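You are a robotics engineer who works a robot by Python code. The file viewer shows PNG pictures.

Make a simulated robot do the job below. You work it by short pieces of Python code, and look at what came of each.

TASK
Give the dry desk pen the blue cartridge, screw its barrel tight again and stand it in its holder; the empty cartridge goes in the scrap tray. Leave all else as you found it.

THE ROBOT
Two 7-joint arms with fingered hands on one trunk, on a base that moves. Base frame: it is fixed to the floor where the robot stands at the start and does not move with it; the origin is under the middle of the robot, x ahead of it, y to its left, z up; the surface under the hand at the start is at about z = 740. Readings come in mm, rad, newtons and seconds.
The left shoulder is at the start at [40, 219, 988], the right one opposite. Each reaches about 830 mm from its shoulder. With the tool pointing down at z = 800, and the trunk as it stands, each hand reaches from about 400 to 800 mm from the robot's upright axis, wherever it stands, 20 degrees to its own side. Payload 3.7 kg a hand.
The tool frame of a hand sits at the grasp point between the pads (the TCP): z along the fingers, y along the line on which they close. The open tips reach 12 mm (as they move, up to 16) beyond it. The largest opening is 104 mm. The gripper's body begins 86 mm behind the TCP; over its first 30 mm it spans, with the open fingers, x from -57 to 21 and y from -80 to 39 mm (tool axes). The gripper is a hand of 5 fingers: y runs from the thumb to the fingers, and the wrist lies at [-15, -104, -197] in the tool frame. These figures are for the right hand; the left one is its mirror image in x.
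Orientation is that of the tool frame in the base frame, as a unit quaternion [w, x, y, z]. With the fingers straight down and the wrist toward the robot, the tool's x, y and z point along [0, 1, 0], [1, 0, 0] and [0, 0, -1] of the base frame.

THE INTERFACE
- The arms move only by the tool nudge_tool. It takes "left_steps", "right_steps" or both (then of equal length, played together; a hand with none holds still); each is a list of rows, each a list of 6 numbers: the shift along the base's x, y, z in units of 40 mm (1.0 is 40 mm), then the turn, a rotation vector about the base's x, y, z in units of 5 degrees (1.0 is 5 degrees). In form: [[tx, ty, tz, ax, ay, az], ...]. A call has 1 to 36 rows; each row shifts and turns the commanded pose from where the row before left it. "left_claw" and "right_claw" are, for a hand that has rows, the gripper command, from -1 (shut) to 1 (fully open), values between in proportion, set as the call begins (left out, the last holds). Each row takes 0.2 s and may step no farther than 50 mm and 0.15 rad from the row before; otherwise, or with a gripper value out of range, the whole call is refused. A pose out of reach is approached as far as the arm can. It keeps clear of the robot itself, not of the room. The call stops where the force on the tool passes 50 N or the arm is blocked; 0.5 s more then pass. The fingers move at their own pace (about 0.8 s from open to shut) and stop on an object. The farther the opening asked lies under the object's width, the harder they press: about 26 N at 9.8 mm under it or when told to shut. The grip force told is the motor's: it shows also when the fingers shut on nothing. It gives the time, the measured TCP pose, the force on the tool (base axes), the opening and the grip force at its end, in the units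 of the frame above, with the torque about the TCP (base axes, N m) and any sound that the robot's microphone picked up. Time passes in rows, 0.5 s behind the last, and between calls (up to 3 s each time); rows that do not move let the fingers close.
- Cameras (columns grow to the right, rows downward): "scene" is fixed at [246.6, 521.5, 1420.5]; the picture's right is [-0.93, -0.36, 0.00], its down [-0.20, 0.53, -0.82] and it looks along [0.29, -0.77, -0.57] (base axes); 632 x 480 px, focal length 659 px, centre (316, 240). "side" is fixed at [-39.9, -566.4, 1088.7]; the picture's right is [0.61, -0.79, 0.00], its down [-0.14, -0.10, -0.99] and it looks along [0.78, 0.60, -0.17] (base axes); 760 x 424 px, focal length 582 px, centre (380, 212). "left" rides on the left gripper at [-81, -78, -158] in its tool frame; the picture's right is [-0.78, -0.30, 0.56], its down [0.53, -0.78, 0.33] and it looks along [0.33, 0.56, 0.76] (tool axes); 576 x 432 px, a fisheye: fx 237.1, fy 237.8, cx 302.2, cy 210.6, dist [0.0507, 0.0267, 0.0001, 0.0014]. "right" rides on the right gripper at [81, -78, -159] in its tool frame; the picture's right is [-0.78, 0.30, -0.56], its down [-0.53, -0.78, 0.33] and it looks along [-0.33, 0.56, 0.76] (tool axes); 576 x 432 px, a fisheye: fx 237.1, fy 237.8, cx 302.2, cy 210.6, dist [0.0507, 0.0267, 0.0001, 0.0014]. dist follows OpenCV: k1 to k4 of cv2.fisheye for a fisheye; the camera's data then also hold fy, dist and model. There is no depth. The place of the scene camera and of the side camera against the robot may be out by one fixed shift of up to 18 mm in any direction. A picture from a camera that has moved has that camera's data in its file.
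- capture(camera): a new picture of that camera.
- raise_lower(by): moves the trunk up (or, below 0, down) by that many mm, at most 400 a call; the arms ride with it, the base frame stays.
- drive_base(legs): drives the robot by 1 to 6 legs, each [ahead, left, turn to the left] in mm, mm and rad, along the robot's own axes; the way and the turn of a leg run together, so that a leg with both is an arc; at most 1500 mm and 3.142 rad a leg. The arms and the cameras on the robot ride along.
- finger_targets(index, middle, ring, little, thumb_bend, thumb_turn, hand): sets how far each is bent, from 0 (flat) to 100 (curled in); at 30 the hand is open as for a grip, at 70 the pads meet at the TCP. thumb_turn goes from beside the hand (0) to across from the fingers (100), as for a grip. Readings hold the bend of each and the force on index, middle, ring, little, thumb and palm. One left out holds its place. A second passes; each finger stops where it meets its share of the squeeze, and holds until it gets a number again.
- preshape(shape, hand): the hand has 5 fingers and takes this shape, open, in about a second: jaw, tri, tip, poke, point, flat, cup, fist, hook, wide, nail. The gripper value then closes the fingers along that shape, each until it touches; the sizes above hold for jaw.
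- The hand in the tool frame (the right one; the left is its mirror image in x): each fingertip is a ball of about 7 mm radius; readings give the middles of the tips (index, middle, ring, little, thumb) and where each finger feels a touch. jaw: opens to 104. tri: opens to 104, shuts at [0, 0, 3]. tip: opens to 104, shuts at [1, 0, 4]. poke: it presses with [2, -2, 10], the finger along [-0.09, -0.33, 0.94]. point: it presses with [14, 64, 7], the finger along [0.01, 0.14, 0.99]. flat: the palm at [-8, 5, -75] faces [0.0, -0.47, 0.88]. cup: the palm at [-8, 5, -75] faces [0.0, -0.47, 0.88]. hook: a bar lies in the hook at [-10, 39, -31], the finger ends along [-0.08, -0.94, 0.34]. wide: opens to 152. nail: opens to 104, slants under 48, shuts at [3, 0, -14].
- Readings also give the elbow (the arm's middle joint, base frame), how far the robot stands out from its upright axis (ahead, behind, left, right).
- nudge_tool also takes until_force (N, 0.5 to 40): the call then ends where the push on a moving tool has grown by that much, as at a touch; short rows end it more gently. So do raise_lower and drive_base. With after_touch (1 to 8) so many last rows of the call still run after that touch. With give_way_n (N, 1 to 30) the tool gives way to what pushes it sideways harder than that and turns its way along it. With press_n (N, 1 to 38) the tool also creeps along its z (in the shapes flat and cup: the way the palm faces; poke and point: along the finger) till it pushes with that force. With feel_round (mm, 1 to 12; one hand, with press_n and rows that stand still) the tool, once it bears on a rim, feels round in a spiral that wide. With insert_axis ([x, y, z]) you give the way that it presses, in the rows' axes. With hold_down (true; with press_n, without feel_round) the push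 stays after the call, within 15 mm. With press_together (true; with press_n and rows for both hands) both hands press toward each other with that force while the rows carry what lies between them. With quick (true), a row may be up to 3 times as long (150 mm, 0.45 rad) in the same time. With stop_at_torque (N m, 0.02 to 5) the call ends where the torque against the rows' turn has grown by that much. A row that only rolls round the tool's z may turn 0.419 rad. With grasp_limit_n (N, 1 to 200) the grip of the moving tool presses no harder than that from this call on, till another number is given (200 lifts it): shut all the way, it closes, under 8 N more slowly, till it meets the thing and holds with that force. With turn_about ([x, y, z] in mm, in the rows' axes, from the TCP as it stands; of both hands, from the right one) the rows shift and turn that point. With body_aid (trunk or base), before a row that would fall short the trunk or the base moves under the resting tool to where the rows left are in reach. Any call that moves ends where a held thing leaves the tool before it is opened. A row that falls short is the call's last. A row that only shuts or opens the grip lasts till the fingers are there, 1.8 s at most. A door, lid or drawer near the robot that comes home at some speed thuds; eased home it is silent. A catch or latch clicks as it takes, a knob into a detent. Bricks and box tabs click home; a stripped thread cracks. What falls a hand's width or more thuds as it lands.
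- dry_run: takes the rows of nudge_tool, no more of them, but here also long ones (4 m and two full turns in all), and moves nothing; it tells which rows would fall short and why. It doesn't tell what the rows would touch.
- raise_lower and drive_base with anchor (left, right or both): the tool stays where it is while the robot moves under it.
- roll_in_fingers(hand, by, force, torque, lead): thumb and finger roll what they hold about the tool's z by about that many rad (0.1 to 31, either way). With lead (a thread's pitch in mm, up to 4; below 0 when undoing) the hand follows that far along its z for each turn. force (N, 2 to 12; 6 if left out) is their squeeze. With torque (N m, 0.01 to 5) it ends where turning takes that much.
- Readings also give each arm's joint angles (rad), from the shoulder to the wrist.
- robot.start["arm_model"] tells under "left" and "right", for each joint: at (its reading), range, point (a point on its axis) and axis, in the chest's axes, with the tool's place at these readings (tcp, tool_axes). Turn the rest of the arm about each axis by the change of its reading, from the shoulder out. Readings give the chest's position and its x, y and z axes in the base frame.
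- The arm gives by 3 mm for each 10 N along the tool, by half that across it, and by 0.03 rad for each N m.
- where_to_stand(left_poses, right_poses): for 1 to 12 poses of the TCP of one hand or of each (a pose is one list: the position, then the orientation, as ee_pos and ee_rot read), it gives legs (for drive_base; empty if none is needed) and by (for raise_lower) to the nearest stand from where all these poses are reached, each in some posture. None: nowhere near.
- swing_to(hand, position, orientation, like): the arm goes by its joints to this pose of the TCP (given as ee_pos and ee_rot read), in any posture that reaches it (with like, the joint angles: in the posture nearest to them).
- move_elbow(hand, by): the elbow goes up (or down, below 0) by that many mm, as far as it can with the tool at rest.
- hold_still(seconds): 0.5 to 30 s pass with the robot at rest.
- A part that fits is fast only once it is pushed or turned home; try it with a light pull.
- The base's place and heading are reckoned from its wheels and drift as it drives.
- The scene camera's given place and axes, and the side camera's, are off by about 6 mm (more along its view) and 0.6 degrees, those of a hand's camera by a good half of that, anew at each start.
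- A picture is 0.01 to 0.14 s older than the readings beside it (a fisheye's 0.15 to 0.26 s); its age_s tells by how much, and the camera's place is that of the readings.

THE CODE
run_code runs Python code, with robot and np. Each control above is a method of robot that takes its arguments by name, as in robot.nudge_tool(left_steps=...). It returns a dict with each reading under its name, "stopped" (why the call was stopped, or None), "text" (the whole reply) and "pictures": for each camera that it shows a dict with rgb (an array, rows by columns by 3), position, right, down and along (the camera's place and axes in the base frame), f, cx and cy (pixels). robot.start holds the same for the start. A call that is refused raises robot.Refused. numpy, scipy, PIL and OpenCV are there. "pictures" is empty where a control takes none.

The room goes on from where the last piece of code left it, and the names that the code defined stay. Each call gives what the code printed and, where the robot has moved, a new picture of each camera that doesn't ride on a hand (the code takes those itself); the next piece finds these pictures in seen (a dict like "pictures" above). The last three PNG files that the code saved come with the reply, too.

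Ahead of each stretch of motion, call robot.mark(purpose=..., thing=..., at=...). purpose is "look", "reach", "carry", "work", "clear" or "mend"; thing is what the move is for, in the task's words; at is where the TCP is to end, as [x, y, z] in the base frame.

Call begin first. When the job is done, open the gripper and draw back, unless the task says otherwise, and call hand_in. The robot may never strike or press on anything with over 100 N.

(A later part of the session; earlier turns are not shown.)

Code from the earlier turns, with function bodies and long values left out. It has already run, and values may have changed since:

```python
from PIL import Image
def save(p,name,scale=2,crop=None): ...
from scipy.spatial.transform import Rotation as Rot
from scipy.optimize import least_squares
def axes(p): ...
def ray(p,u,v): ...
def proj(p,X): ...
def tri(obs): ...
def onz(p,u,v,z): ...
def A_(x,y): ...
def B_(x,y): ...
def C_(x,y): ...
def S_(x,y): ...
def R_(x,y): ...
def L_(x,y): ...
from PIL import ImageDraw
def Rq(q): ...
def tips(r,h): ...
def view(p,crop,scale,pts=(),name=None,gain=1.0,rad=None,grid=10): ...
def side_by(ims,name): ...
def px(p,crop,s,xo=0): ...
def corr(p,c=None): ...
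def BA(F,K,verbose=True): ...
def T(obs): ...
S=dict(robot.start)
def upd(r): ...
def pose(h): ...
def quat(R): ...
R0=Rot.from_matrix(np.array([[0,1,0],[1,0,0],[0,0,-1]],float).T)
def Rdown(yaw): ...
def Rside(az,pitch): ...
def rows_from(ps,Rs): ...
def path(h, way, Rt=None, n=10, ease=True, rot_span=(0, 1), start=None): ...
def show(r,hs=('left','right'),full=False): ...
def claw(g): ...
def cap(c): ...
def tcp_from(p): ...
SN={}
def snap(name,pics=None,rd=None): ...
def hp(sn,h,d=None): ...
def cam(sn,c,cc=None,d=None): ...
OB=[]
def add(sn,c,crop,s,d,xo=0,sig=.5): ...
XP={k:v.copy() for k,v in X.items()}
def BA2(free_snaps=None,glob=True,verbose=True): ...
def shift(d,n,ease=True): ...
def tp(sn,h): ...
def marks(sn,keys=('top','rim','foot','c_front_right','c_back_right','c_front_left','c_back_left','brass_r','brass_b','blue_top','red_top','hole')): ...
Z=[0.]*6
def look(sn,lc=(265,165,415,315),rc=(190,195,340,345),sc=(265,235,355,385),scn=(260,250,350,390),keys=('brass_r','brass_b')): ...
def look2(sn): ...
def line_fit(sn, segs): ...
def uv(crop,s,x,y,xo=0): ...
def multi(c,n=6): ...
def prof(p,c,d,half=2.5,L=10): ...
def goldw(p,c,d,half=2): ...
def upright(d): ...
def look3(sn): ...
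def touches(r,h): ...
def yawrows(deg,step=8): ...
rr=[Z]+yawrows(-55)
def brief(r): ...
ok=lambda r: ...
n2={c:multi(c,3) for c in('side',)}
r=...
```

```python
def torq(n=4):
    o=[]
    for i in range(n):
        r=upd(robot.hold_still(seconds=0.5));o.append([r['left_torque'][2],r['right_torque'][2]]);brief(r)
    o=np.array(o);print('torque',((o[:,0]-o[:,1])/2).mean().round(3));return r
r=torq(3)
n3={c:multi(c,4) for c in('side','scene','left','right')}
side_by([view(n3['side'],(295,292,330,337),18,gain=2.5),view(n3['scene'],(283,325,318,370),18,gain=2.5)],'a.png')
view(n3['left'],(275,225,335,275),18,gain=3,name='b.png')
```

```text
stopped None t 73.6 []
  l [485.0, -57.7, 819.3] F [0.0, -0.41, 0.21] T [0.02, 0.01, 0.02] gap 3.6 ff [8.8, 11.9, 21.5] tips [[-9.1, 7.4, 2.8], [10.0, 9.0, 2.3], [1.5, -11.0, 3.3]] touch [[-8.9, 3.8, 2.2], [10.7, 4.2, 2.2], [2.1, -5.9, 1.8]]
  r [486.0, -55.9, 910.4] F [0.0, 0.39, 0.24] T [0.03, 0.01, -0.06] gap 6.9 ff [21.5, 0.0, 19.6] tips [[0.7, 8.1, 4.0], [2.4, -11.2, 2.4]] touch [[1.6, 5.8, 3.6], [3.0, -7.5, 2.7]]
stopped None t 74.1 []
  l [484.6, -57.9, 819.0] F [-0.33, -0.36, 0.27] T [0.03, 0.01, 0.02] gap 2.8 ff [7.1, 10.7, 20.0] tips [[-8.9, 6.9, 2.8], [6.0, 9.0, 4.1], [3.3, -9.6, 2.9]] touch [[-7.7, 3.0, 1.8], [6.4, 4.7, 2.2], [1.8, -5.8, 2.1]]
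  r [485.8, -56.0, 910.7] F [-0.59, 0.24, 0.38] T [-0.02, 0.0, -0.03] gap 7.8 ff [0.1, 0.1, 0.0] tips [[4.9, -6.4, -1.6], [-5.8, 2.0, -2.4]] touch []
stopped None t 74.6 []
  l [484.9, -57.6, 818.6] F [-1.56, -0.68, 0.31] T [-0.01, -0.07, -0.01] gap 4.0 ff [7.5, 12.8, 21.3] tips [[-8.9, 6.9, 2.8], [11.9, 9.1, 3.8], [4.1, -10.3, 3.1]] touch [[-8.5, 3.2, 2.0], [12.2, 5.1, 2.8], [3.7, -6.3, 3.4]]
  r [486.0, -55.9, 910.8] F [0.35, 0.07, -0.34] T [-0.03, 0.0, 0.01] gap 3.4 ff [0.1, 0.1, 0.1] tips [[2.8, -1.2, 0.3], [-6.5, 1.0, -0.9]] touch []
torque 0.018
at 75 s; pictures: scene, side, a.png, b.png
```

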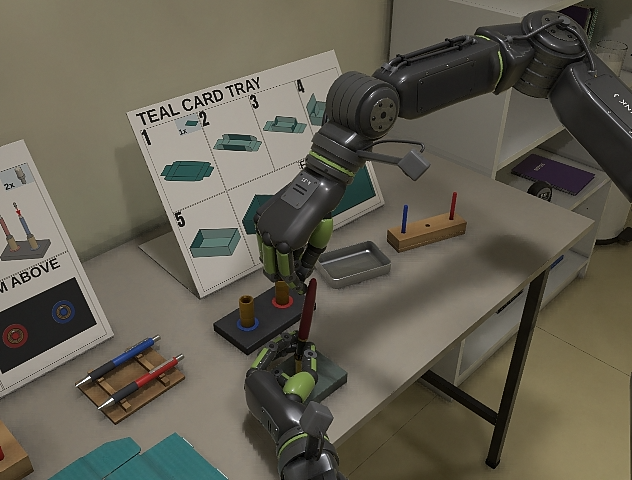

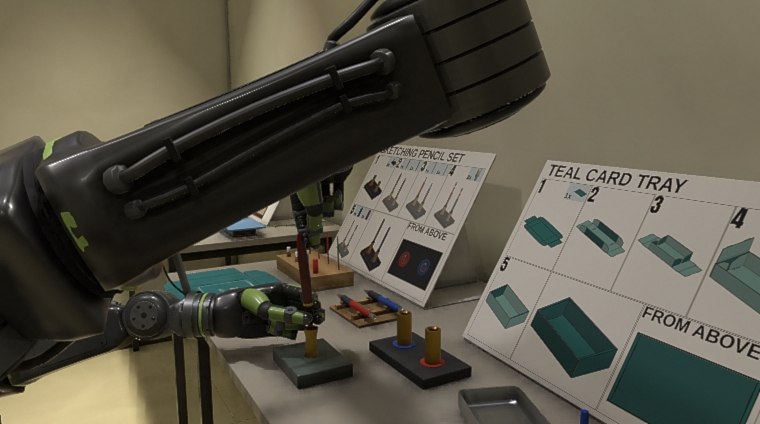

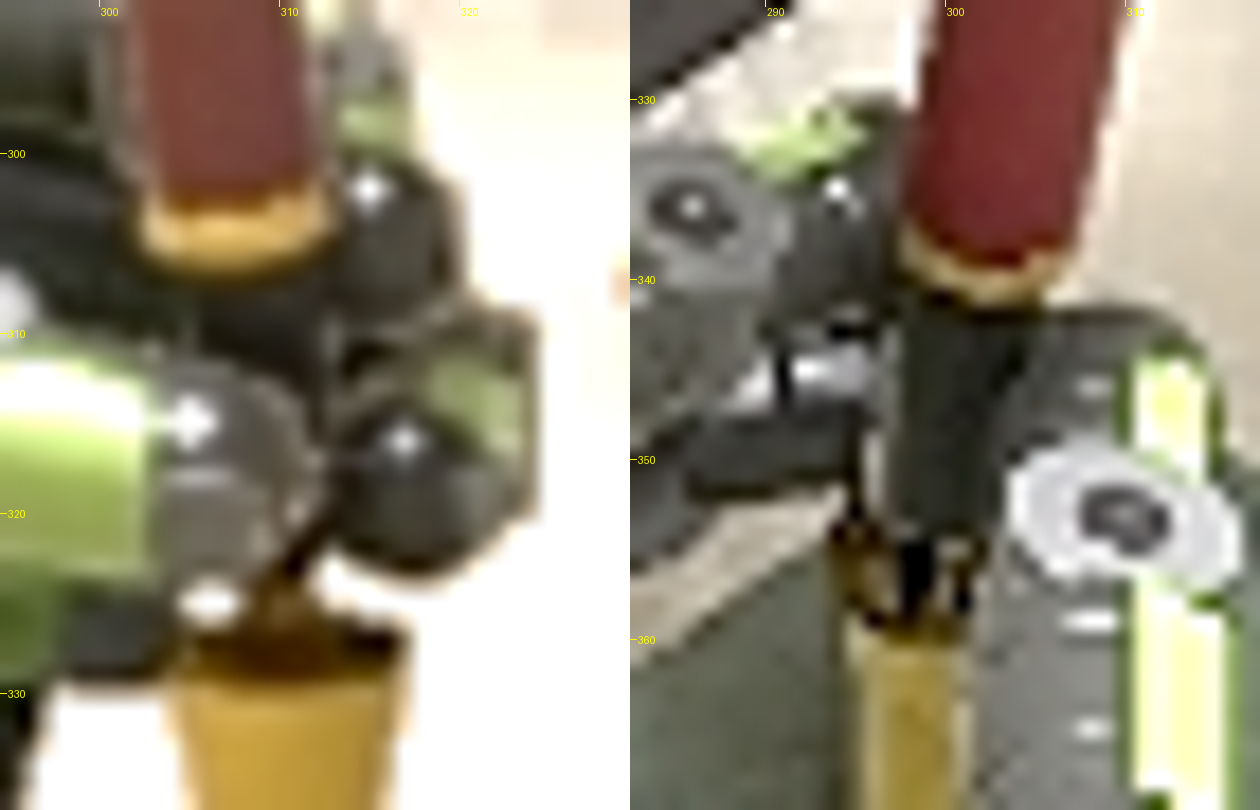

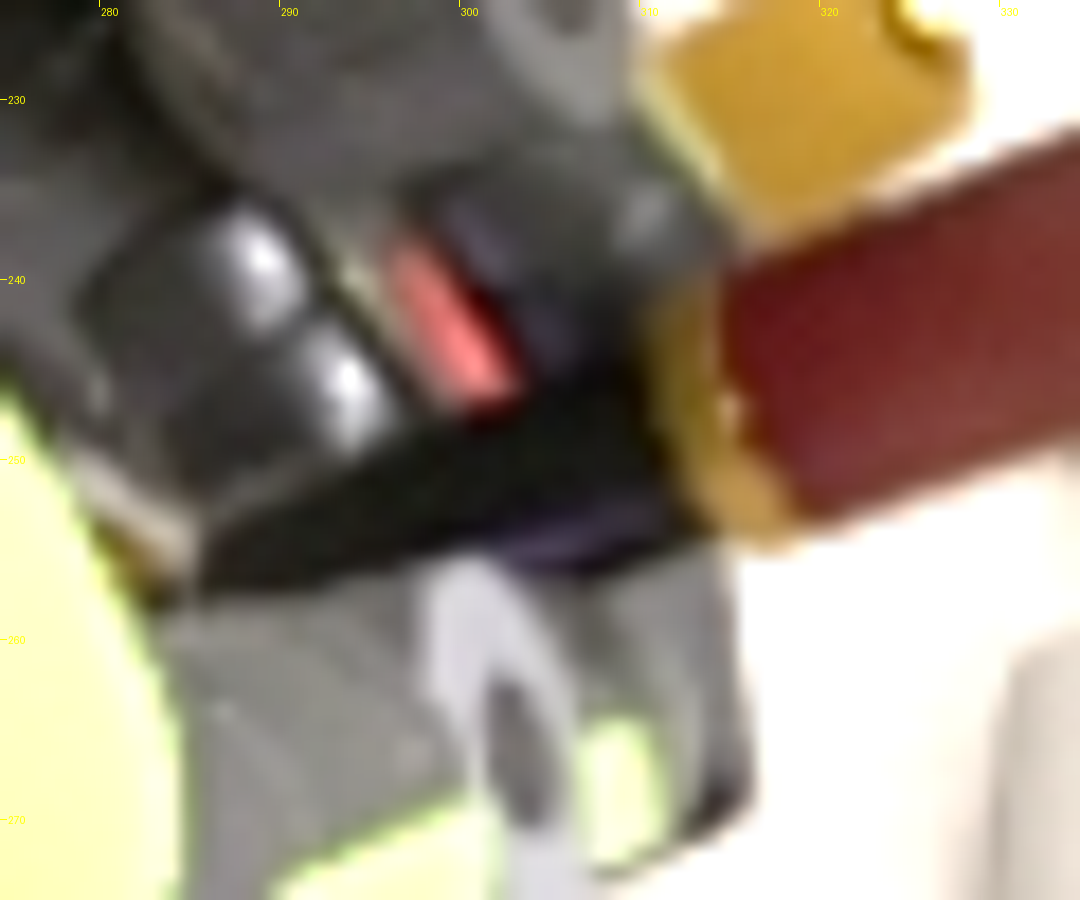

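```python
robot.mark(purpose='mend',thing='desk pen',at=[486,-56,911])
r=upd(robot.nudge_tool(left_steps=[Z,Z],right_steps=[Z,Z],right_claw=claw(24),grasp_limit_n=9));brief(r)
snap('s26');look('s26',lc=(265,165,455,355),sc=(255,215,345,365),scn=(265,250,355,390))
```

```text
stopped stopped in row 1 (left hand): the held thing left the tool; the commanded pose is now the measured one t 75.7 []
  l [485.0, -57.5, 818.7] F [-0.54, -0.74, 0.36] T [0.0, 0.02, 0.0] gap 0.0 ff [0.0, 0.0, 0.2] tips [[-9.3, 8.4, 5.1], [9.1, -0.6, 1.9], [-1.8, -0.1, 2.4]] touch []
  r [485.6, -55.7, 910.6] F [0.29, 0.08, -0.1] T [0.0, 0.01, -0.01] gap 23.6 ff [0.0, 0.1, 0.0] tips [[0.1, 18.4, 4.2], [0.0, -20.0, 2.6]] touch []
at 76 s; pictures: scene, side, a.png, b.png, c.png
```

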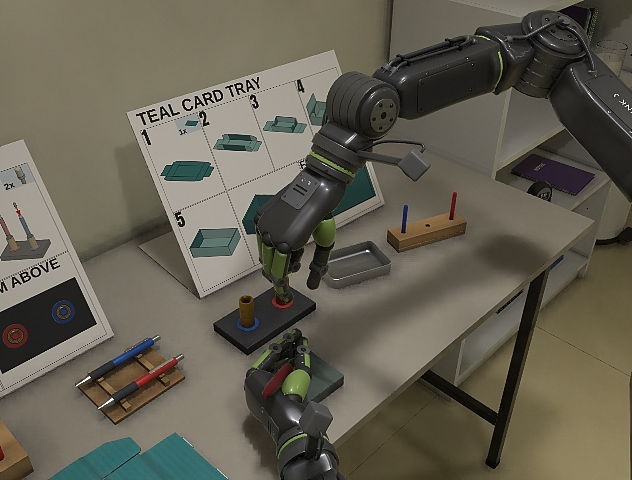

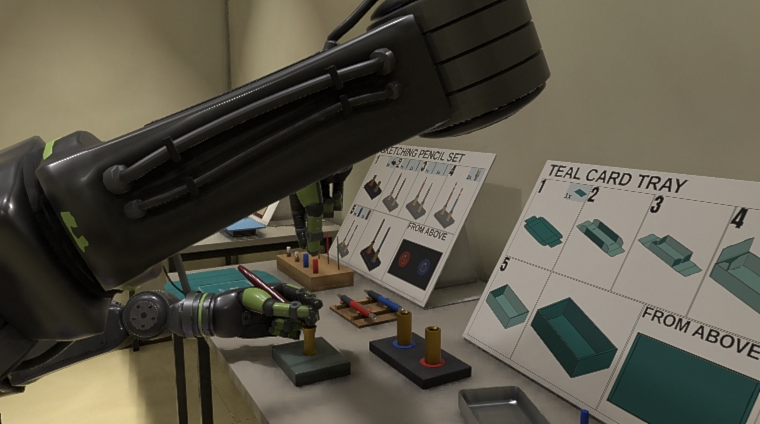

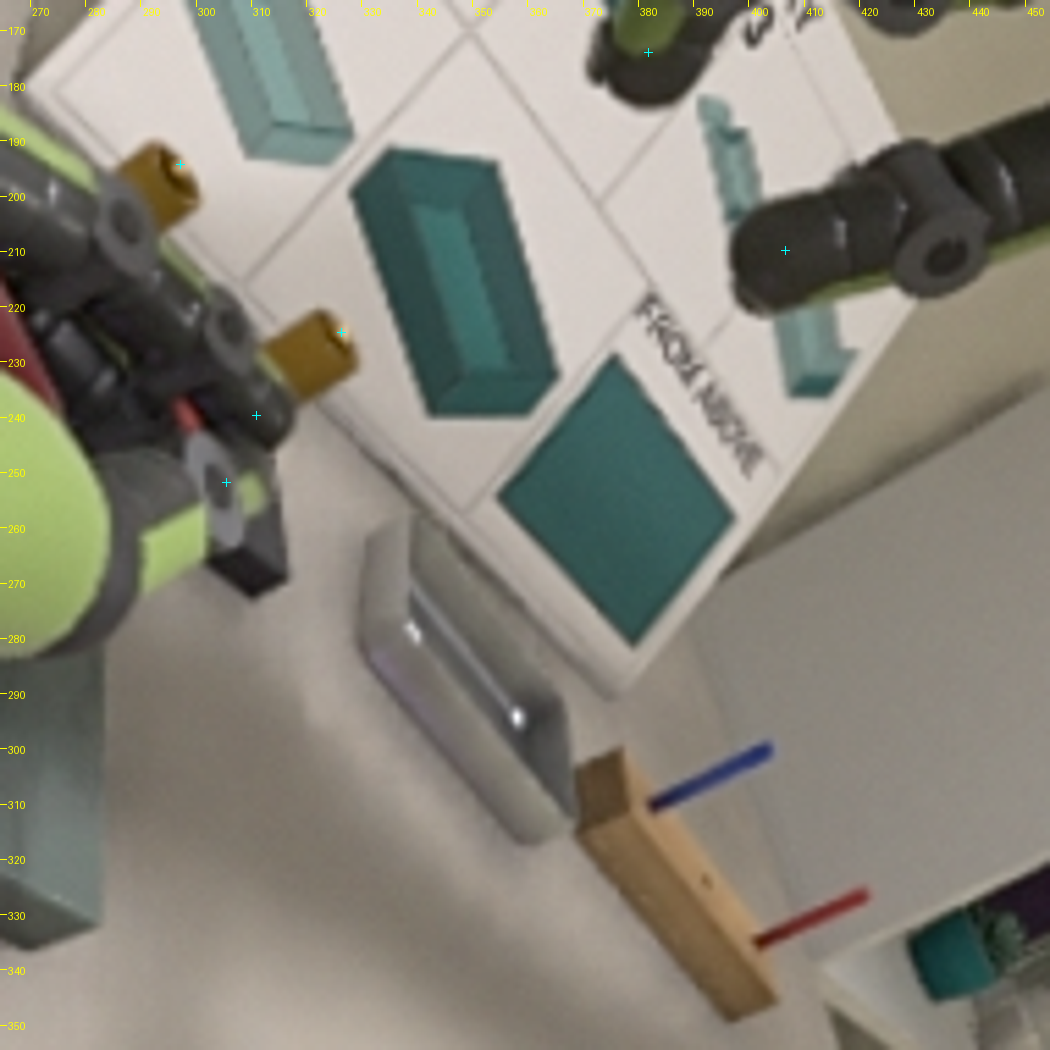

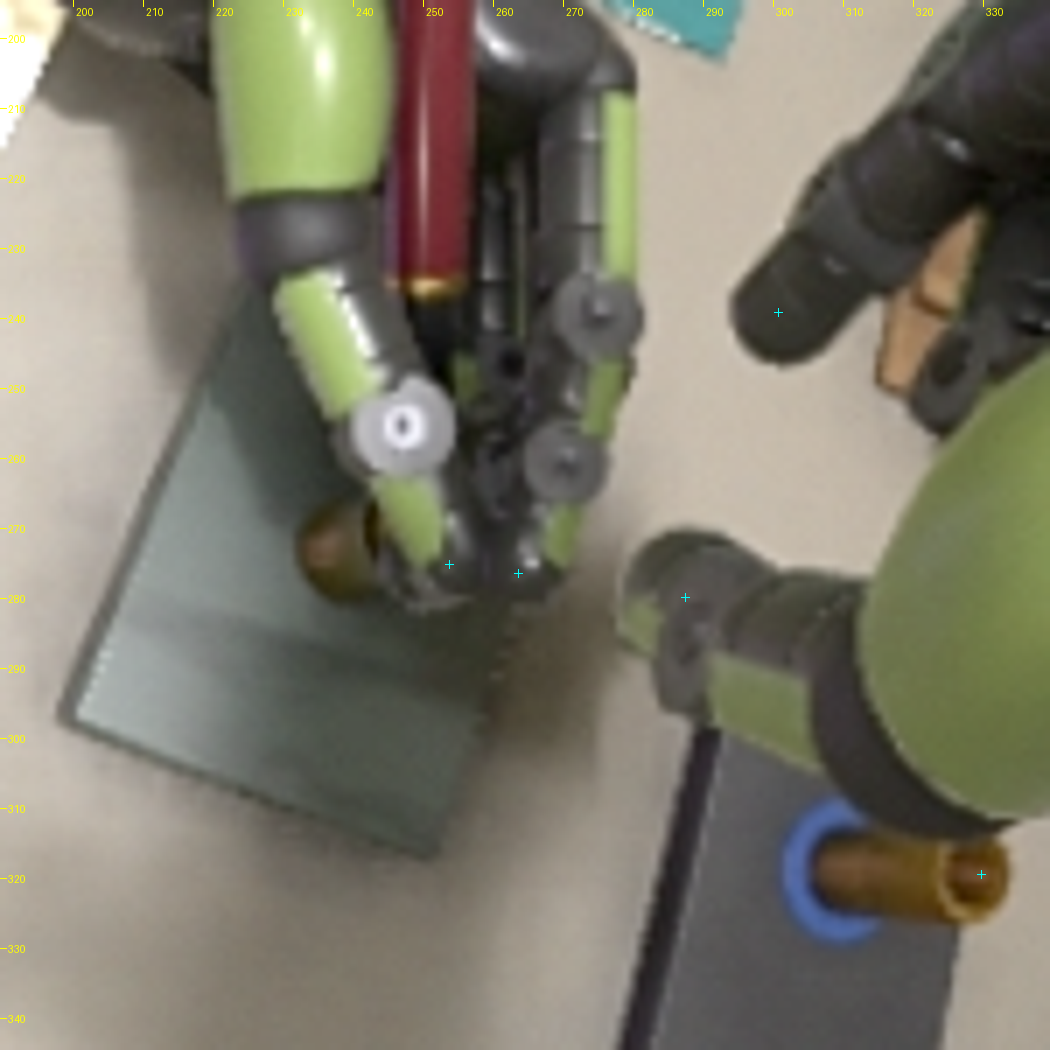

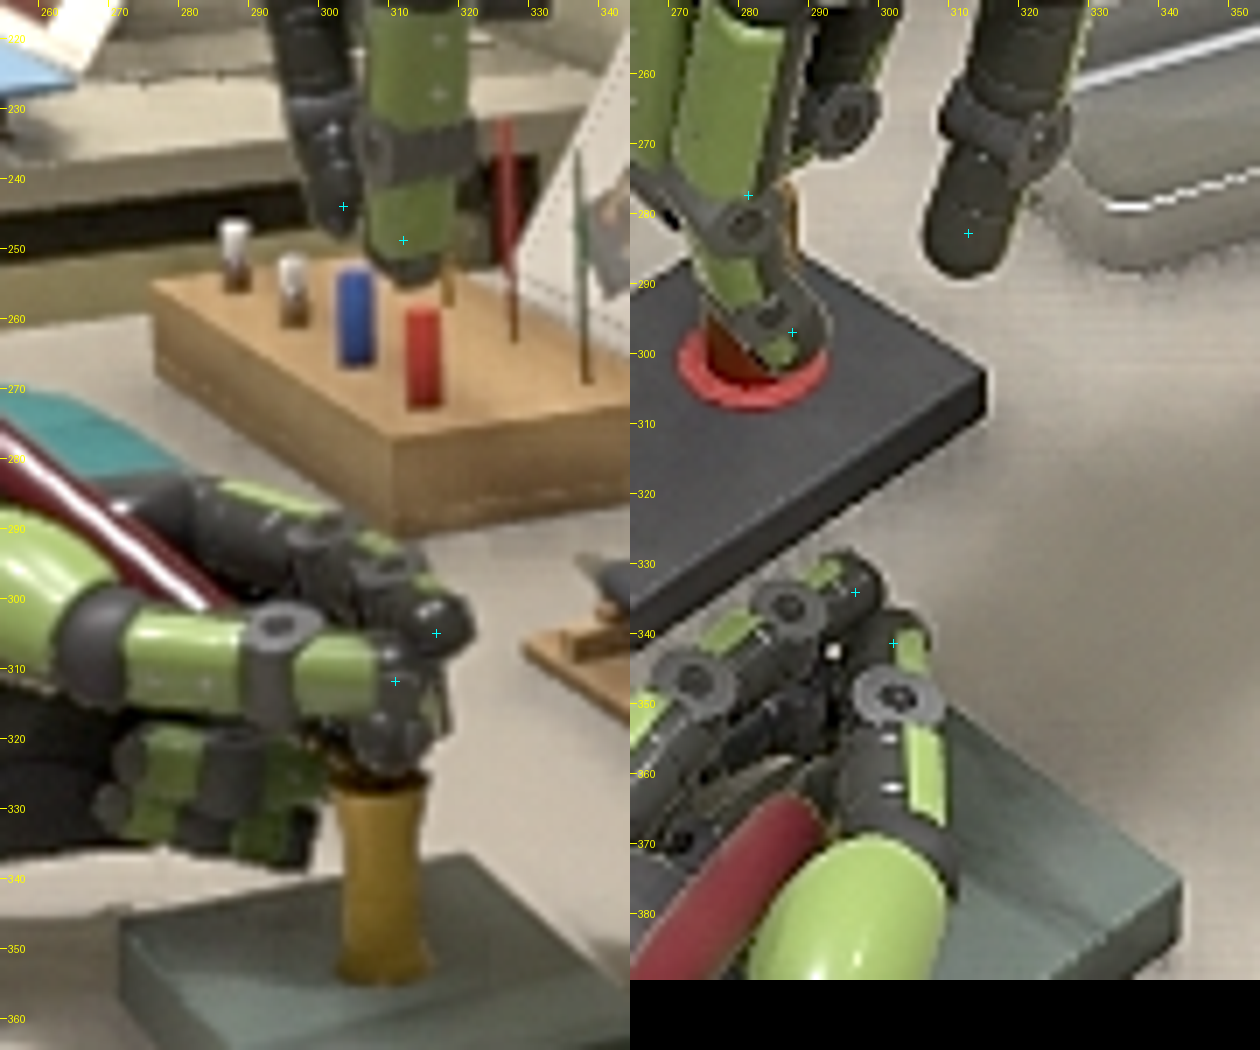

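```python
snap('s27')
view(cam('s27','left'),(100,60,400,360),3.5,name='a.png',gain=1.5)
view(cam('s27','right'),(160,100,360,330),4.5,name='b.png',gain=1.4)
side_by([view(cam('s27','side'),(215,245,345,395),6,gain=1.5),view(cam('s27','scene'),(235,315,355,465),6,gain=1.5)],'c.png')
```

```text
at 76 s; pictures: a.png, b.png, c.png
```

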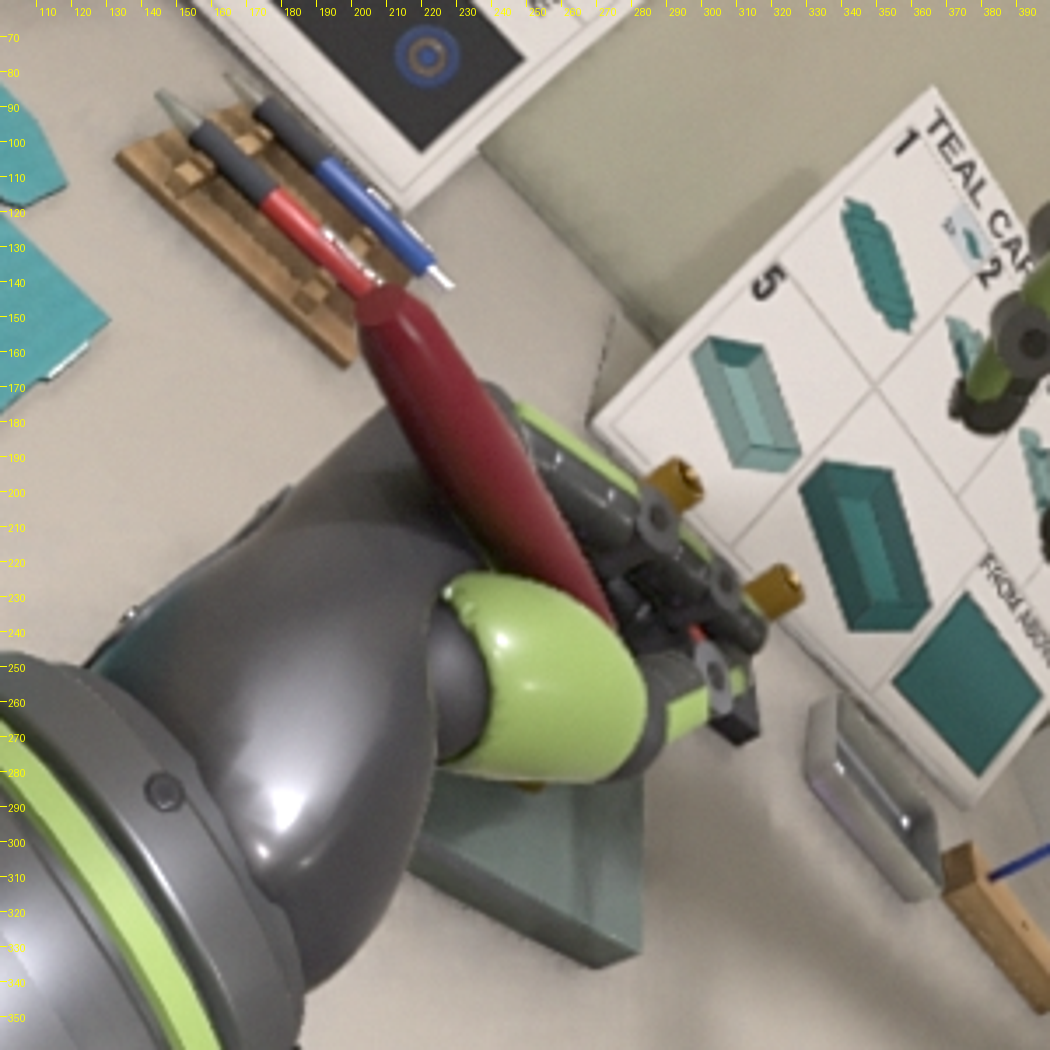

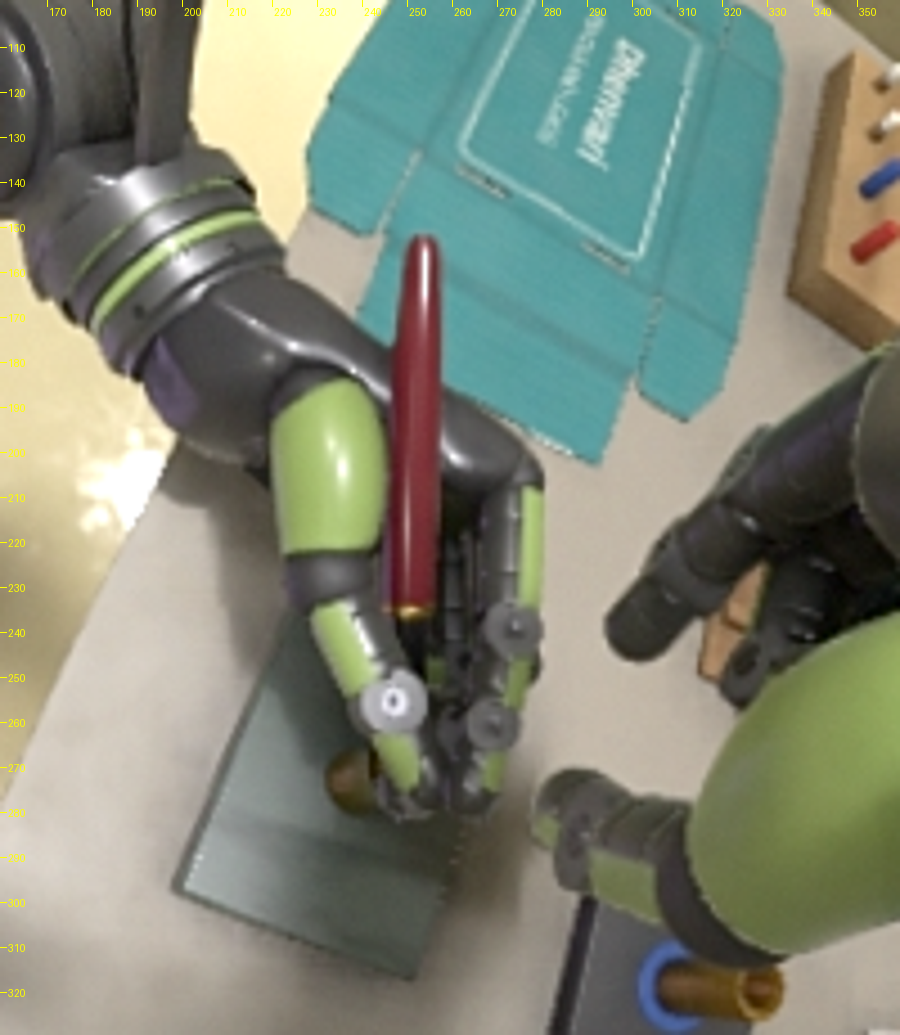

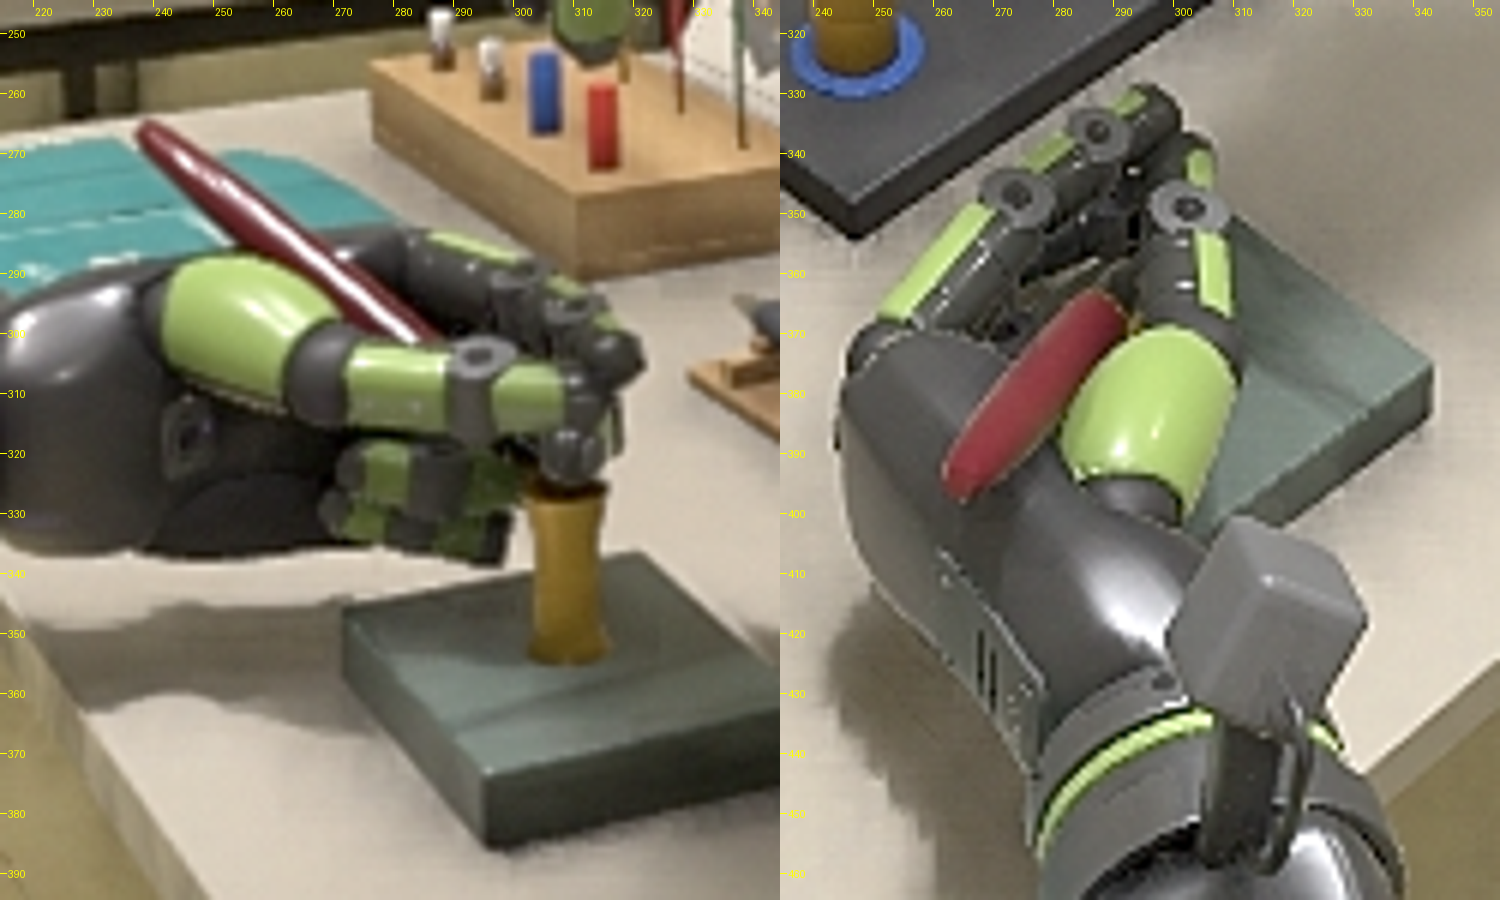

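```python
add('s27','left',(100,60),3.5,{'brass_b':(685,473),'brass_r':(791,580),'teal_c':(891,683),'card_bl':(589,425),'blue_bot':(991,877),'hole':(1025,926),'Ri':(985,403),'top27':(379,304),'cfr27':(641,950)})
add('s27','right',(160,100),4.5,{'ring_b':(668,986),'brass_b':(756,991),'Ri':(637,628),'top27':(423,241),'ring27':(408,609),'cfr27':(184,889),'cbr27':(412,975)})
add('s27','side',(215,245),6,{'top27':(145,128),'Li':(611,357),'Lm':(573,455),'cfr27':(485,771),'cbl27':(637,552),'cfl27':(343,605)})
add('s27','side',(255,215),7,{'Rt':(403,240),'Ri':(338,197)})
add('s27','scene',(235,315),6,{'top27':(960,484),'cfr27':(1431,367),'ring27':(1116,311),'Li':(1147,115)},xo=780)
add('s27','scene',(265,250),7,{'Rt':(965,236),'Ri':(792,335)},xo=630)
OB[:]=[o for o in OB if o[2] not in('cbl27','cfl27','cbr27')]
BA2(['s27'],glob=False)
a,b=XP['ring27'],XP['top27'];d=(b-a);print(a.round(1),b.round(1),np.linalg.norm(d));d/=np.linalg.norm(d);print(d,'tilt',np.degrees(np.arccos(d[2])))
print('nib tip?',(a-45*d).round(1),'sec bottom',(a-27*d).round(1))
print('cfr',XP['cfr27'].round(1))
f=px(cam('s27','side'),(215,245),6)
for n,q in {'cfr':(485,771),'cfl':(343,605),'cbl':(637,552),'foot':(568,648)}.items(): print(n,onz(*f(*q),759.5))
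print('cbr',onz(*px(cam('s27','right'),(160,100),4.5)(412,975),759.5),'rim',onz(*f(566,492),798.3))
print(S['left_fingertips'],S['left_bend'])
```

```text
s27 left [485.  -56.2 819.7] d [0.  1.3 1. ] [-0.1  -0.38 -0.07]
s27 right [485.6 -55.2 911.2] d [0.  0.5 0.6] [-0.2  -0.21  0.06]
rms 0.59 big [(('s27', 'left', 'brass_b'), [1.3, 0.8]), (('s27', 'right', 'ring_b'), [1.7, 0.5]), (('s27', 'right', 'brass_b'), [1.4, -0.1]), (('s27', 'side', 'Lm'), [-0.1, -1.4])]
[482.8 -13.4 822.1] [475.9  71.  862.1] 93.67111799423034
[-0.07312833  0.9011889   0.42721284] tilt 64.70919050005789
nib tip? [486.1 -53.9 802.9] sec bottom [484.8 -37.7 810.6]
cfr [435.4 -79.5 759.9]
cfr [435.9 -78.9 759.5]
cfl [477.6   9.5 759.5]
cbl [542.2 -22.2 759.5]
foot [491.3 -48.8 759.5]
cbr [ 501.8 -109.7  759.5] rim [487.1 -53.3 798.3]
[[-9.3, 8.4, 5.1], [9.1, -0.6, 1.9], [24.7, -7.2, -55.5], [35.6, -8.8, -61.8], [-1.8, -0.1, 2.4]] [66.0, 72.0, 95.0, 96.0, 70.0, 100.0]
at 76 s; pictures: none, as the robot has not moved
```

```python
names=['s15','s16','s17','s19','s20','s21','s22','s23','s24','s25']
def lab(im,t):
    ImageDraw.Draw(im).text((30,30),t,fill='cyan');return im
rows=[]
for c,crop in(('side',(301,316,321,336)),('scene',(291,344,311,364))):
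    ims=[lab(view(SN[s]['pics'][c],crop,14,gain=2.0,grid=0),s) for s in names]
    for k in(0,5):
        o=Image.new('RGB',(1400,280))
        for i,im in enumerate(ims[k:k+5]): o.paste(im,(280*i,0))
        rows.append(o)
o=Image.new('RGB',(1400,1120))
for i,im in enumerate(rows): o.paste(im,(0,280*i))
o.save('a.png')
```

```text
at 76 s; pictures: a.png
```

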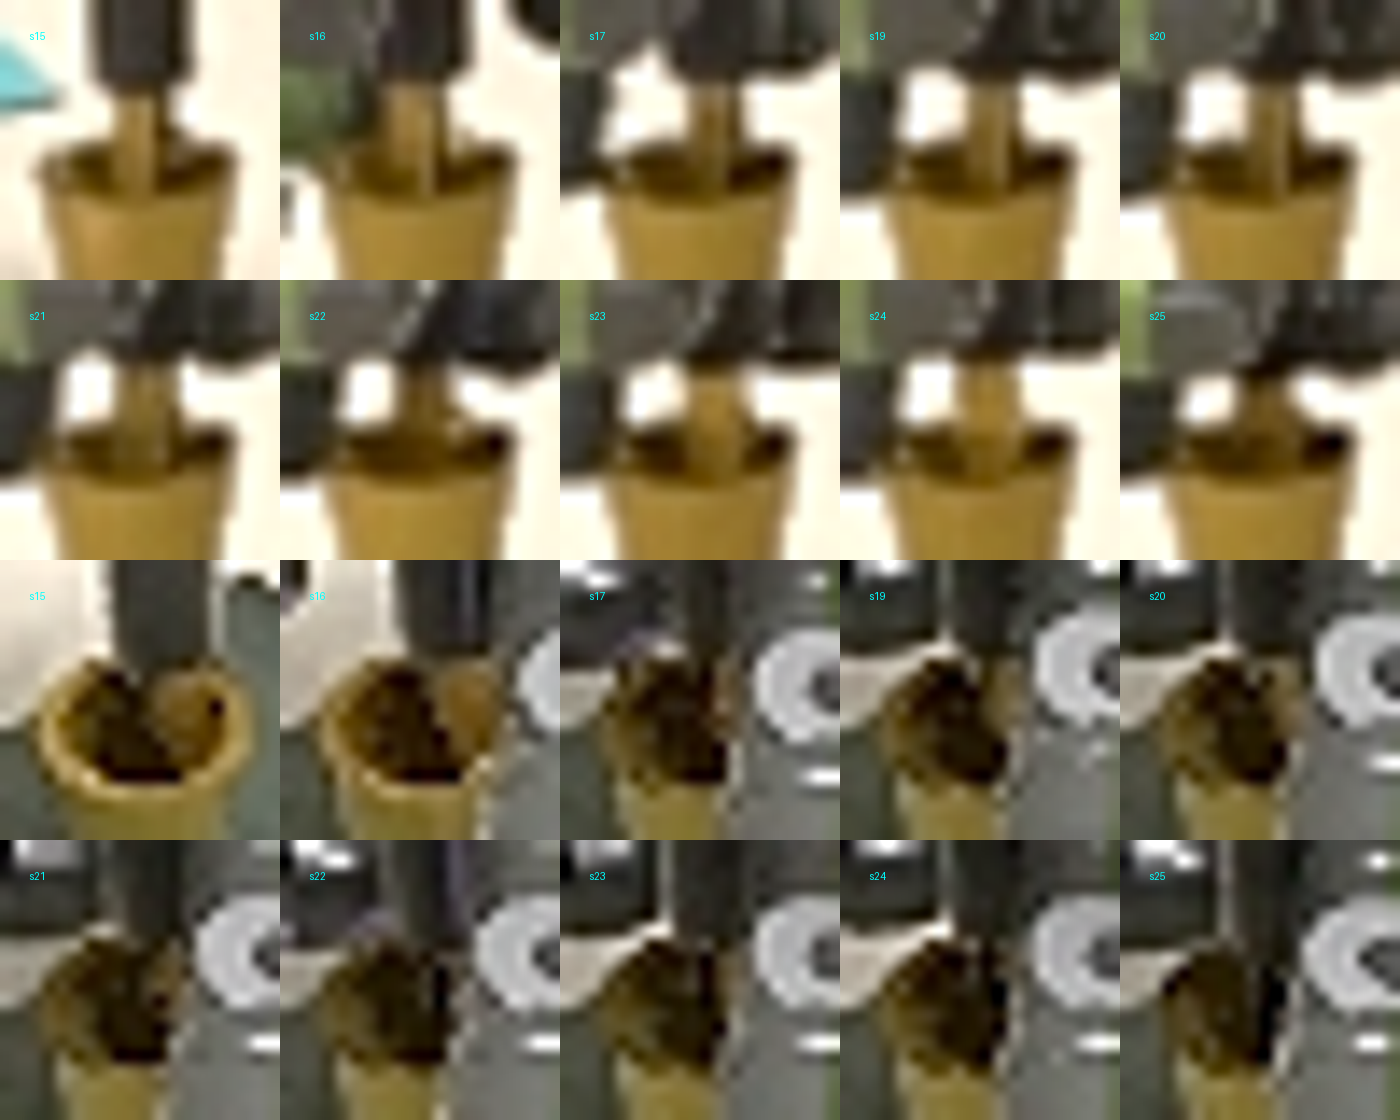

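```python
a,b=XP['ring27'],XP['top27'];dP=(b-a)/np.linalg.norm(b-a)
G=b-24*dP
def Rpick(pitch):
    y=np.cross(dP,[0,0,1]);y/=np.linalg.norm(y);h=np.cross([0,0,1],y);p=np.radians(pitch)
    z=h*np.cos(p)-np.array([0,0,1])*np.sin(p);return Rot.from_matrix(np.array([np.cross(y,z),y,z]).T)
t,R=hp('s27','right')
for pitch in(90,75,65):
    Rp=Rpick(pitch);g=G-Rp.apply([0,-1.2,3.6])
    rr=path('right',[g-Rp.apply([0,0,45]),g],Rp,n=16,rot_span=(0,.75),start=(t,R))
    print(pitch,g.round(1),robot.dry_run(right_steps=rr)['text'])
RH=Rot.from_euler('x',90,degrees=True)*R0
for z in(930,):
  for x in(440,480):
    print(x,z,robot.where_to_stand(right_poses=[[x,-95,z]+quat(Rot.from_rotvec([0,np.radians(k),0])*RH) for k in(-90,-45,0,45,90,135)],left_poses=[[x,-25,z]+quat(Rside(-90,0))]*6)['text'])
```

```text
90 [478.9  49.5 855.5] right hand would fall short: row 5, 6, 7, 8, 9, 10, 11, 12 (row 5: joint 1, 2 at its end (1 is at the shoulder); short by 6.0 mm and 0.035 rad; another posture of the arm reaches the last pose; with body_aid the robot looks for a place from which the rows are in reach)
right fingertips at the last pose, as now bent (base frame): [[498.0, 51.0, 852.0], [475.0, 40.0, 903.0], [474.0, 23.0, 911.0], [474.0, 11.0, 918.0], [459.0, 47.0, 853.0]]
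75 [479.   48.6 855.3] right hand would fall short: row 7, 8, 9, 10, 11, 12, 14 (row 7: joint 1, 2 at its end (1 is at the shoulder); short by 11.0 mm and 0.087 rad; another posture of the arm reaches the last pose; with body_aid the robot looks for a place from which the rows are in reach)
right fingertips at the last pose, as now bent (base frame): [[498.0, 51.0, 852.0], [477.0, 27.0, 898.0], [475.0, 9.0, 902.0], [475.0, -5.0, 906.0], [459.0, 47.0, 852.0]]
65 [479.   48.  855.1] right hand would fall short: row 9, 10, 11, 12, 13, 14, 16 (row 9: joint 1, 2 at its end (1 is at the shoulder); short by 10.0 mm and 0.105 rad; another posture of the arm reaches the last pose; with body_aid the robot looks for a place from which the rows are in reach)
right fingertips at the last pose, as now bent (base frame): [[498.0, 51.0, 852.0], [477.0, 19.0, 894.0], [475.0, 1.0, 894.0], [476.0, -13.0, 896.0], [459.0, 47.0, 853.0]]
440 930 legs: []
by: 0.0
480 930 legs: [[75.0, 0.0, 0.0]]
by: 0.0
at 76 s; pictures: scene, side
```

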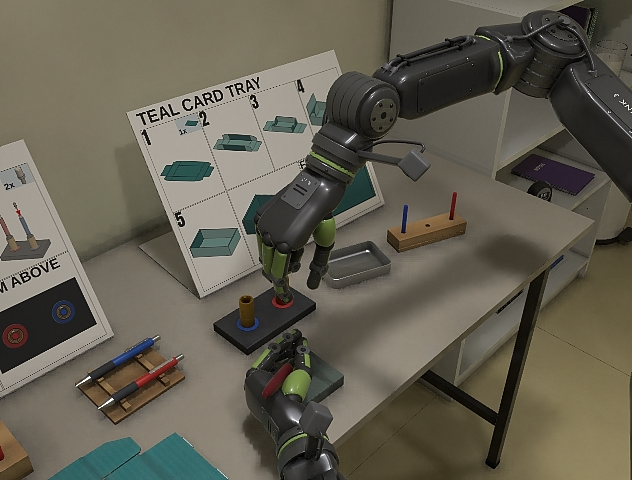

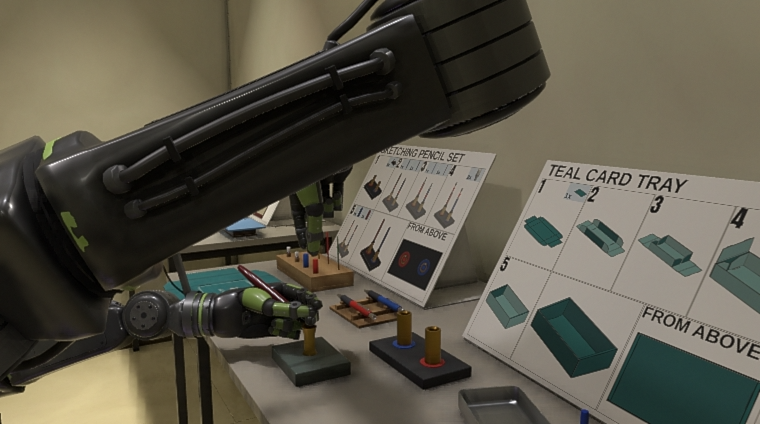

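```python
AM=robot.start['arm_model']
def fk(h,q,dz=0):
    m=AM[h];Rm=np.eye(3);t=np.zeros(3);pts=[]
    for i in range(7):
        p=np.array(m['point'][i]);ax=np.array(m['axis'][i]);Ri=Rot.from_rotvec(ax/np.linalg.norm(ax)*(q[i]-m['at'][i])).as_matrix()
        pts.append(Rm@p+t);t=t+Rm@(p-Ri@p);Rm=Rm@Ri
    C=np.array(S['chest position'])+[0,0,dz];A=np.array(S['chest axes']).T
    return C+A@(Rm@np.array(m['tcp'])+t),Rot.from_matrix(A@Rm@np.array(m['tool_axes']).T),[C+A@p for p in pts]
p_,R_,pts=fk('right',S['right_joint angles']);print(p_.round(1),S['right_ee_pos'],np.round(quat(R_),3),pts[3].round(),S['right_elbow'])
def ik(h,p,R,q0,ez=None,dz=0,w=0.02):
    lo,hi=np.array(AM[h]['range']).T
    def f(q):
        a,b,pts=fk(h,q,dz);o=[a-p,(b*R.inv()).as_rotvec()*200,(q-q0)*w]
        if ez is not None:o.append([(pts[3][2]-ez)*0.02])
        return np.concatenate(o)
    s=least_squares(f,np.clip(q0,lo+1e-3,hi-1e-3),bounds=(lo,hi),max_nfev=60)
    return s.x,np.linalg.norm(s.fun[:6]),fk(h,s.x,dz)[2][3]
q0=np.array(S['right_joint angles'])
def sweep(name,p,R,h='right',q=None,dz=0):
    print(name);q=np.array(S[h+'_joint angles']) if q is None else q
    for ez in(1150,1050,950,850,750):
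        q,e,el=ik(h,p,R,q,ez+dz,dz);print('   ',q.round(2),'err',round(e,1),'elbow',el.round())
sweep('now',*pose('right'))
Rp=Rpick(70);sweep('pick',G-Rp.apply([0,-1.2,3.6]),Rp)
sweep('horiz',np.array([460,-95,930]),RH)
sweep('top yaw 20',np.array([489,-51,900]),Rdown(20))
```

```text
[484.5 -55.6 913.8] [485.6, -55.7, 910.6] [-0.002  0.254  0.967  0.   ] [ 274. -392. 1116.] [273.3, -392.7, 1114.8]
now
    [-0.9   2.56  1.04  1.71  2.21 -0.75 -0.17] err 0.0 elbow [ 263. -378. 1150.]
    [-1.15  2.49  1.39  1.71  1.93 -0.96 -0.02] err 0.0 elbow [ 283. -396. 1092.]
    [-1.15  2.49  1.39  1.71  1.93 -0.96 -0.02] err 0.0 elbow [ 283. -396. 1092.]
    [-1.15  2.49  1.39  1.71  1.93 -0.96 -0.02] err 0.0 elbow [ 283. -396. 1092.]
    [-1.15  2.49  1.39  1.71  1.93 -0.96 -0.02] err 0.0 elbow [ 283. -396. 1092.]
pick
    [-1.15  2.57  1.23  2.03  1.13 -0.8   1.75] err 44.4 elbow [ 295. -376. 1094.]
    [-1.15  2.57  1.23  2.03  1.13 -0.8   1.75] err 44.4 elbow [ 295. -376. 1094.]
    [-1.15  2.57  1.23  2.03  1.13 -0.8   1.75] err 44.4 elbow [ 295. -376. 1094.]
    [-1.15  2.57  1.23  2.03  1.13 -0.8   1.75] err 44.4 elbow [ 295. -376. 1094.]
    [-1.15  2.57  1.23  2.03  1.13 -0.8   1.75] err 44.4 elbow [ 295. -376. 1094.]
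horiz
    [-0.78  2.46  0.18  2.13  1.77  0.95  1.6 ] err 0.0 elbow [ 230. -415. 1150.]
    [-1.08  2.06  0.7   2.13  1.61  0.48  1.51] err 0.0 elbow [ 189. -493. 1050.]
    [-1.15  2.03  0.8   2.13  1.59  0.43  1.51] err 0.0 elbow [ 185. -498. 1037.]
    [-1.15  2.03  0.8   2.13  1.59  0.43  1.51] err 0.0 elbow [ 185. -498. 1037.]
    [-1.15  2.03  0.8   2.13  1.59  0.43  1.51] err 0.1 elbow [ 185. -498. 1037.]
top yaw 20
    [-1.13  2.57  1.39  1.89  1.39 -1.16  1.05] err 0.1 elbow [ 292. -375. 1103.]
    [-1.15  2.56  1.42  1.89  1.38 -1.18  1.05] err 0.0 elbow [ 294. -376. 1097.]
    [-1.15  2.56  1.42  1.89  1.38 -1.18  1.05] err 0.0 elbow [ 294. -376. 1097.]
    [-1.15  2.56  1.42  1.89  1.38 -1.18  1.05] err 0.0 elbow [ 294. -376. 1097.]
    [-1.15  2.56  1.42  1.89  1.38 -1.18  1.05] err 0.0 elbow [ 294. -376. 1097.]
at 76 s; pictures: none, as the robot has not moved
```

```python
qb=np.array([q0[0]+np.pi,np.pi-q0[1],q0[2]-np.pi,*q0[3:]])
print(q0,qb.round(2),fk('right',qb)[0].round())
sweep('now',*pose('right'),q=qb)
for pitch in(80,):
    Rp=Rpick(pitch);sweep('pick',G-Rp.apply([0,-1.2,3.6]),Rp,q=qb)
sweep('horiz',np.array([460,-95,930]),RH,q=qb)
sweep('top yaw 20',np.array([489,-51,900]),Rdown(20),q=qb)
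sweep('top yaw 20 high',np.array([489,-51,960]),Rdown(20),q=qb)
sweep('blue',np.array([444,-427,810]),Rdown(0),q=qb)
```

```text
[-1.047  2.508  1.257  1.714  2.028 -0.883 -0.068] [ 2.09  0.63 -1.88  1.71  2.03 -0.88 -0.07] [484. -56. 914.]
now
    [ 2.24  0.58 -2.1   1.71  2.21 -0.75 -0.17] err 0.0 elbow [ 263. -378. 1150.]
    [ 1.81  0.66 -1.5   1.71  1.78 -1.11  0.03] err 0.0 elbow [ 295. -398. 1050.]
    [ 1.39  0.53 -0.92  1.71  1.46 -1.5   0.04] err 0.0 elbow [ 320. -366.  950.]
    [ 1.09  0.12 -0.33  1.71  0.98 -2.01 -0.14] err 0.0 elbow [ 328. -251.  858.]
    [ 1.09  0.12 -0.33  1.71  0.98 -2.01 -0.14] err 0.1 elbow [ 328. -251.  858.]
pick
    [ 2.14  0.23 -2.02  1.83  1.35 -0.96  1.71] err 0.0 elbow [ 308. -274. 1150.]
    [ 1.78  0.32 -1.61  1.83  1.13 -1.33  1.57] err 0.0 elbow [ 341. -300. 1050.]
    [ 1.43  0.26 -1.21  1.83  0.89 -1.64  1.38] err 0.0 elbow [ 349. -284.  950.]
    [ 1.08  0.05 -0.81  1.83  0.51 -1.92  1.04] err 0.0 elbow [ 327. -220.  850.]
    [ 0.94 -0.11 -0.64  1.83  0.27 -2.01  0.82] err 0.1 elbow [ 304. -174.  816.]
horiz
    [ 0.98  1.19 -1.14  2.13  2.86 -0.04  0.04] err 0.2 elbow [ 156. -507.  920.]
    [ 0.98  1.19 -1.14  2.13  2.86 -0.04  0.04] err 0.1 elbow [ 156. -507.  920.]
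    [ 0.98  1.19 -1.14  2.13  2.86 -0.04  0.03] err 0.0 elbow [ 156. -507.  920.]
    [ 0.55  1.03 -0.6   2.13  1.64 -0.28  1.14] err 0.0 elbow [ 145. -486.  850.]
    [ 0.32  0.63 -0.15  2.13  1.44 -0.73  1.11] err 0.0 elbow [ 140. -405.  750.]
top yaw 20
    [ 2.21  0.52 -1.99  1.89  1.5  -0.97  1.08] err 0.0 elbow [ 273. -362. 1150.]
    [ 1.79  0.58 -1.48  1.89  1.28 -1.35  1.  ] err 0.0 elbow [ 309. -377. 1050.]
    [ 1.4   0.46 -0.99  1.89  1.03 -1.71  0.85] err 0.0 elbow [ 329. -346.  950.]
    [ 1.13  0.2  -0.6   1.89  0.69 -2.01  0.58] err 0.0 elbow [ 330. -273.  869.]
    [ 1.13  0.2  -0.6   1.89  0.69 -2.01  0.58] err 0.1 elbow [ 330. -272.  868.]
top yaw 20 high
    [ 2.2   0.54 -1.81  1.8   1.6  -1.15  0.95] err 0.0 elbow [ 270. -366. 1150.]
    [ 1.77  0.53 -1.26  1.8   1.32 -1.54  0.91] err 0.0 elbow [ 317. -362. 1050.]
    [ 1.4   0.31 -0.75  1.8   0.97 -1.94  0.73] err 0.0 elbow [ 344. -302.  950.]
    [ 1.35  0.25 -0.66  1.8   0.88 -2.01  0.67] err 0.1 elbow [ 346. -285.  934.]
    [ 1.35  0.25 -0.66  1.8   0.88 -2.01  0.67] err 0.1 elbow [ 346. -285.  934.]
blue
    [ 2.62  1.56 -2.57  1.96  1.33 -1.03  0.47] err 0.1 elbow [  62. -536.  992.]
    [ 2.62  1.56 -2.57  1.96  1.33 -1.03  0.47] err 0.1 elbow [  62. -536.  992.]
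    [ 0.17  1.44 -0.    1.96  1.26 -1.18  0.42] err 0.0 elbow [  67. -534.  950.]
    [ 0.27  1.07  0.18  1.96  1.06 -1.54  0.26] err 0.0 elbow [  98. -500.  850.]
    [ 0.53  0.51  0.45  1.96  0.57 -2.01 -0.19] err 0.0 elbow [ 193. -381.  761.]
at 76 s; pictures: none, as the robot has not moved
```

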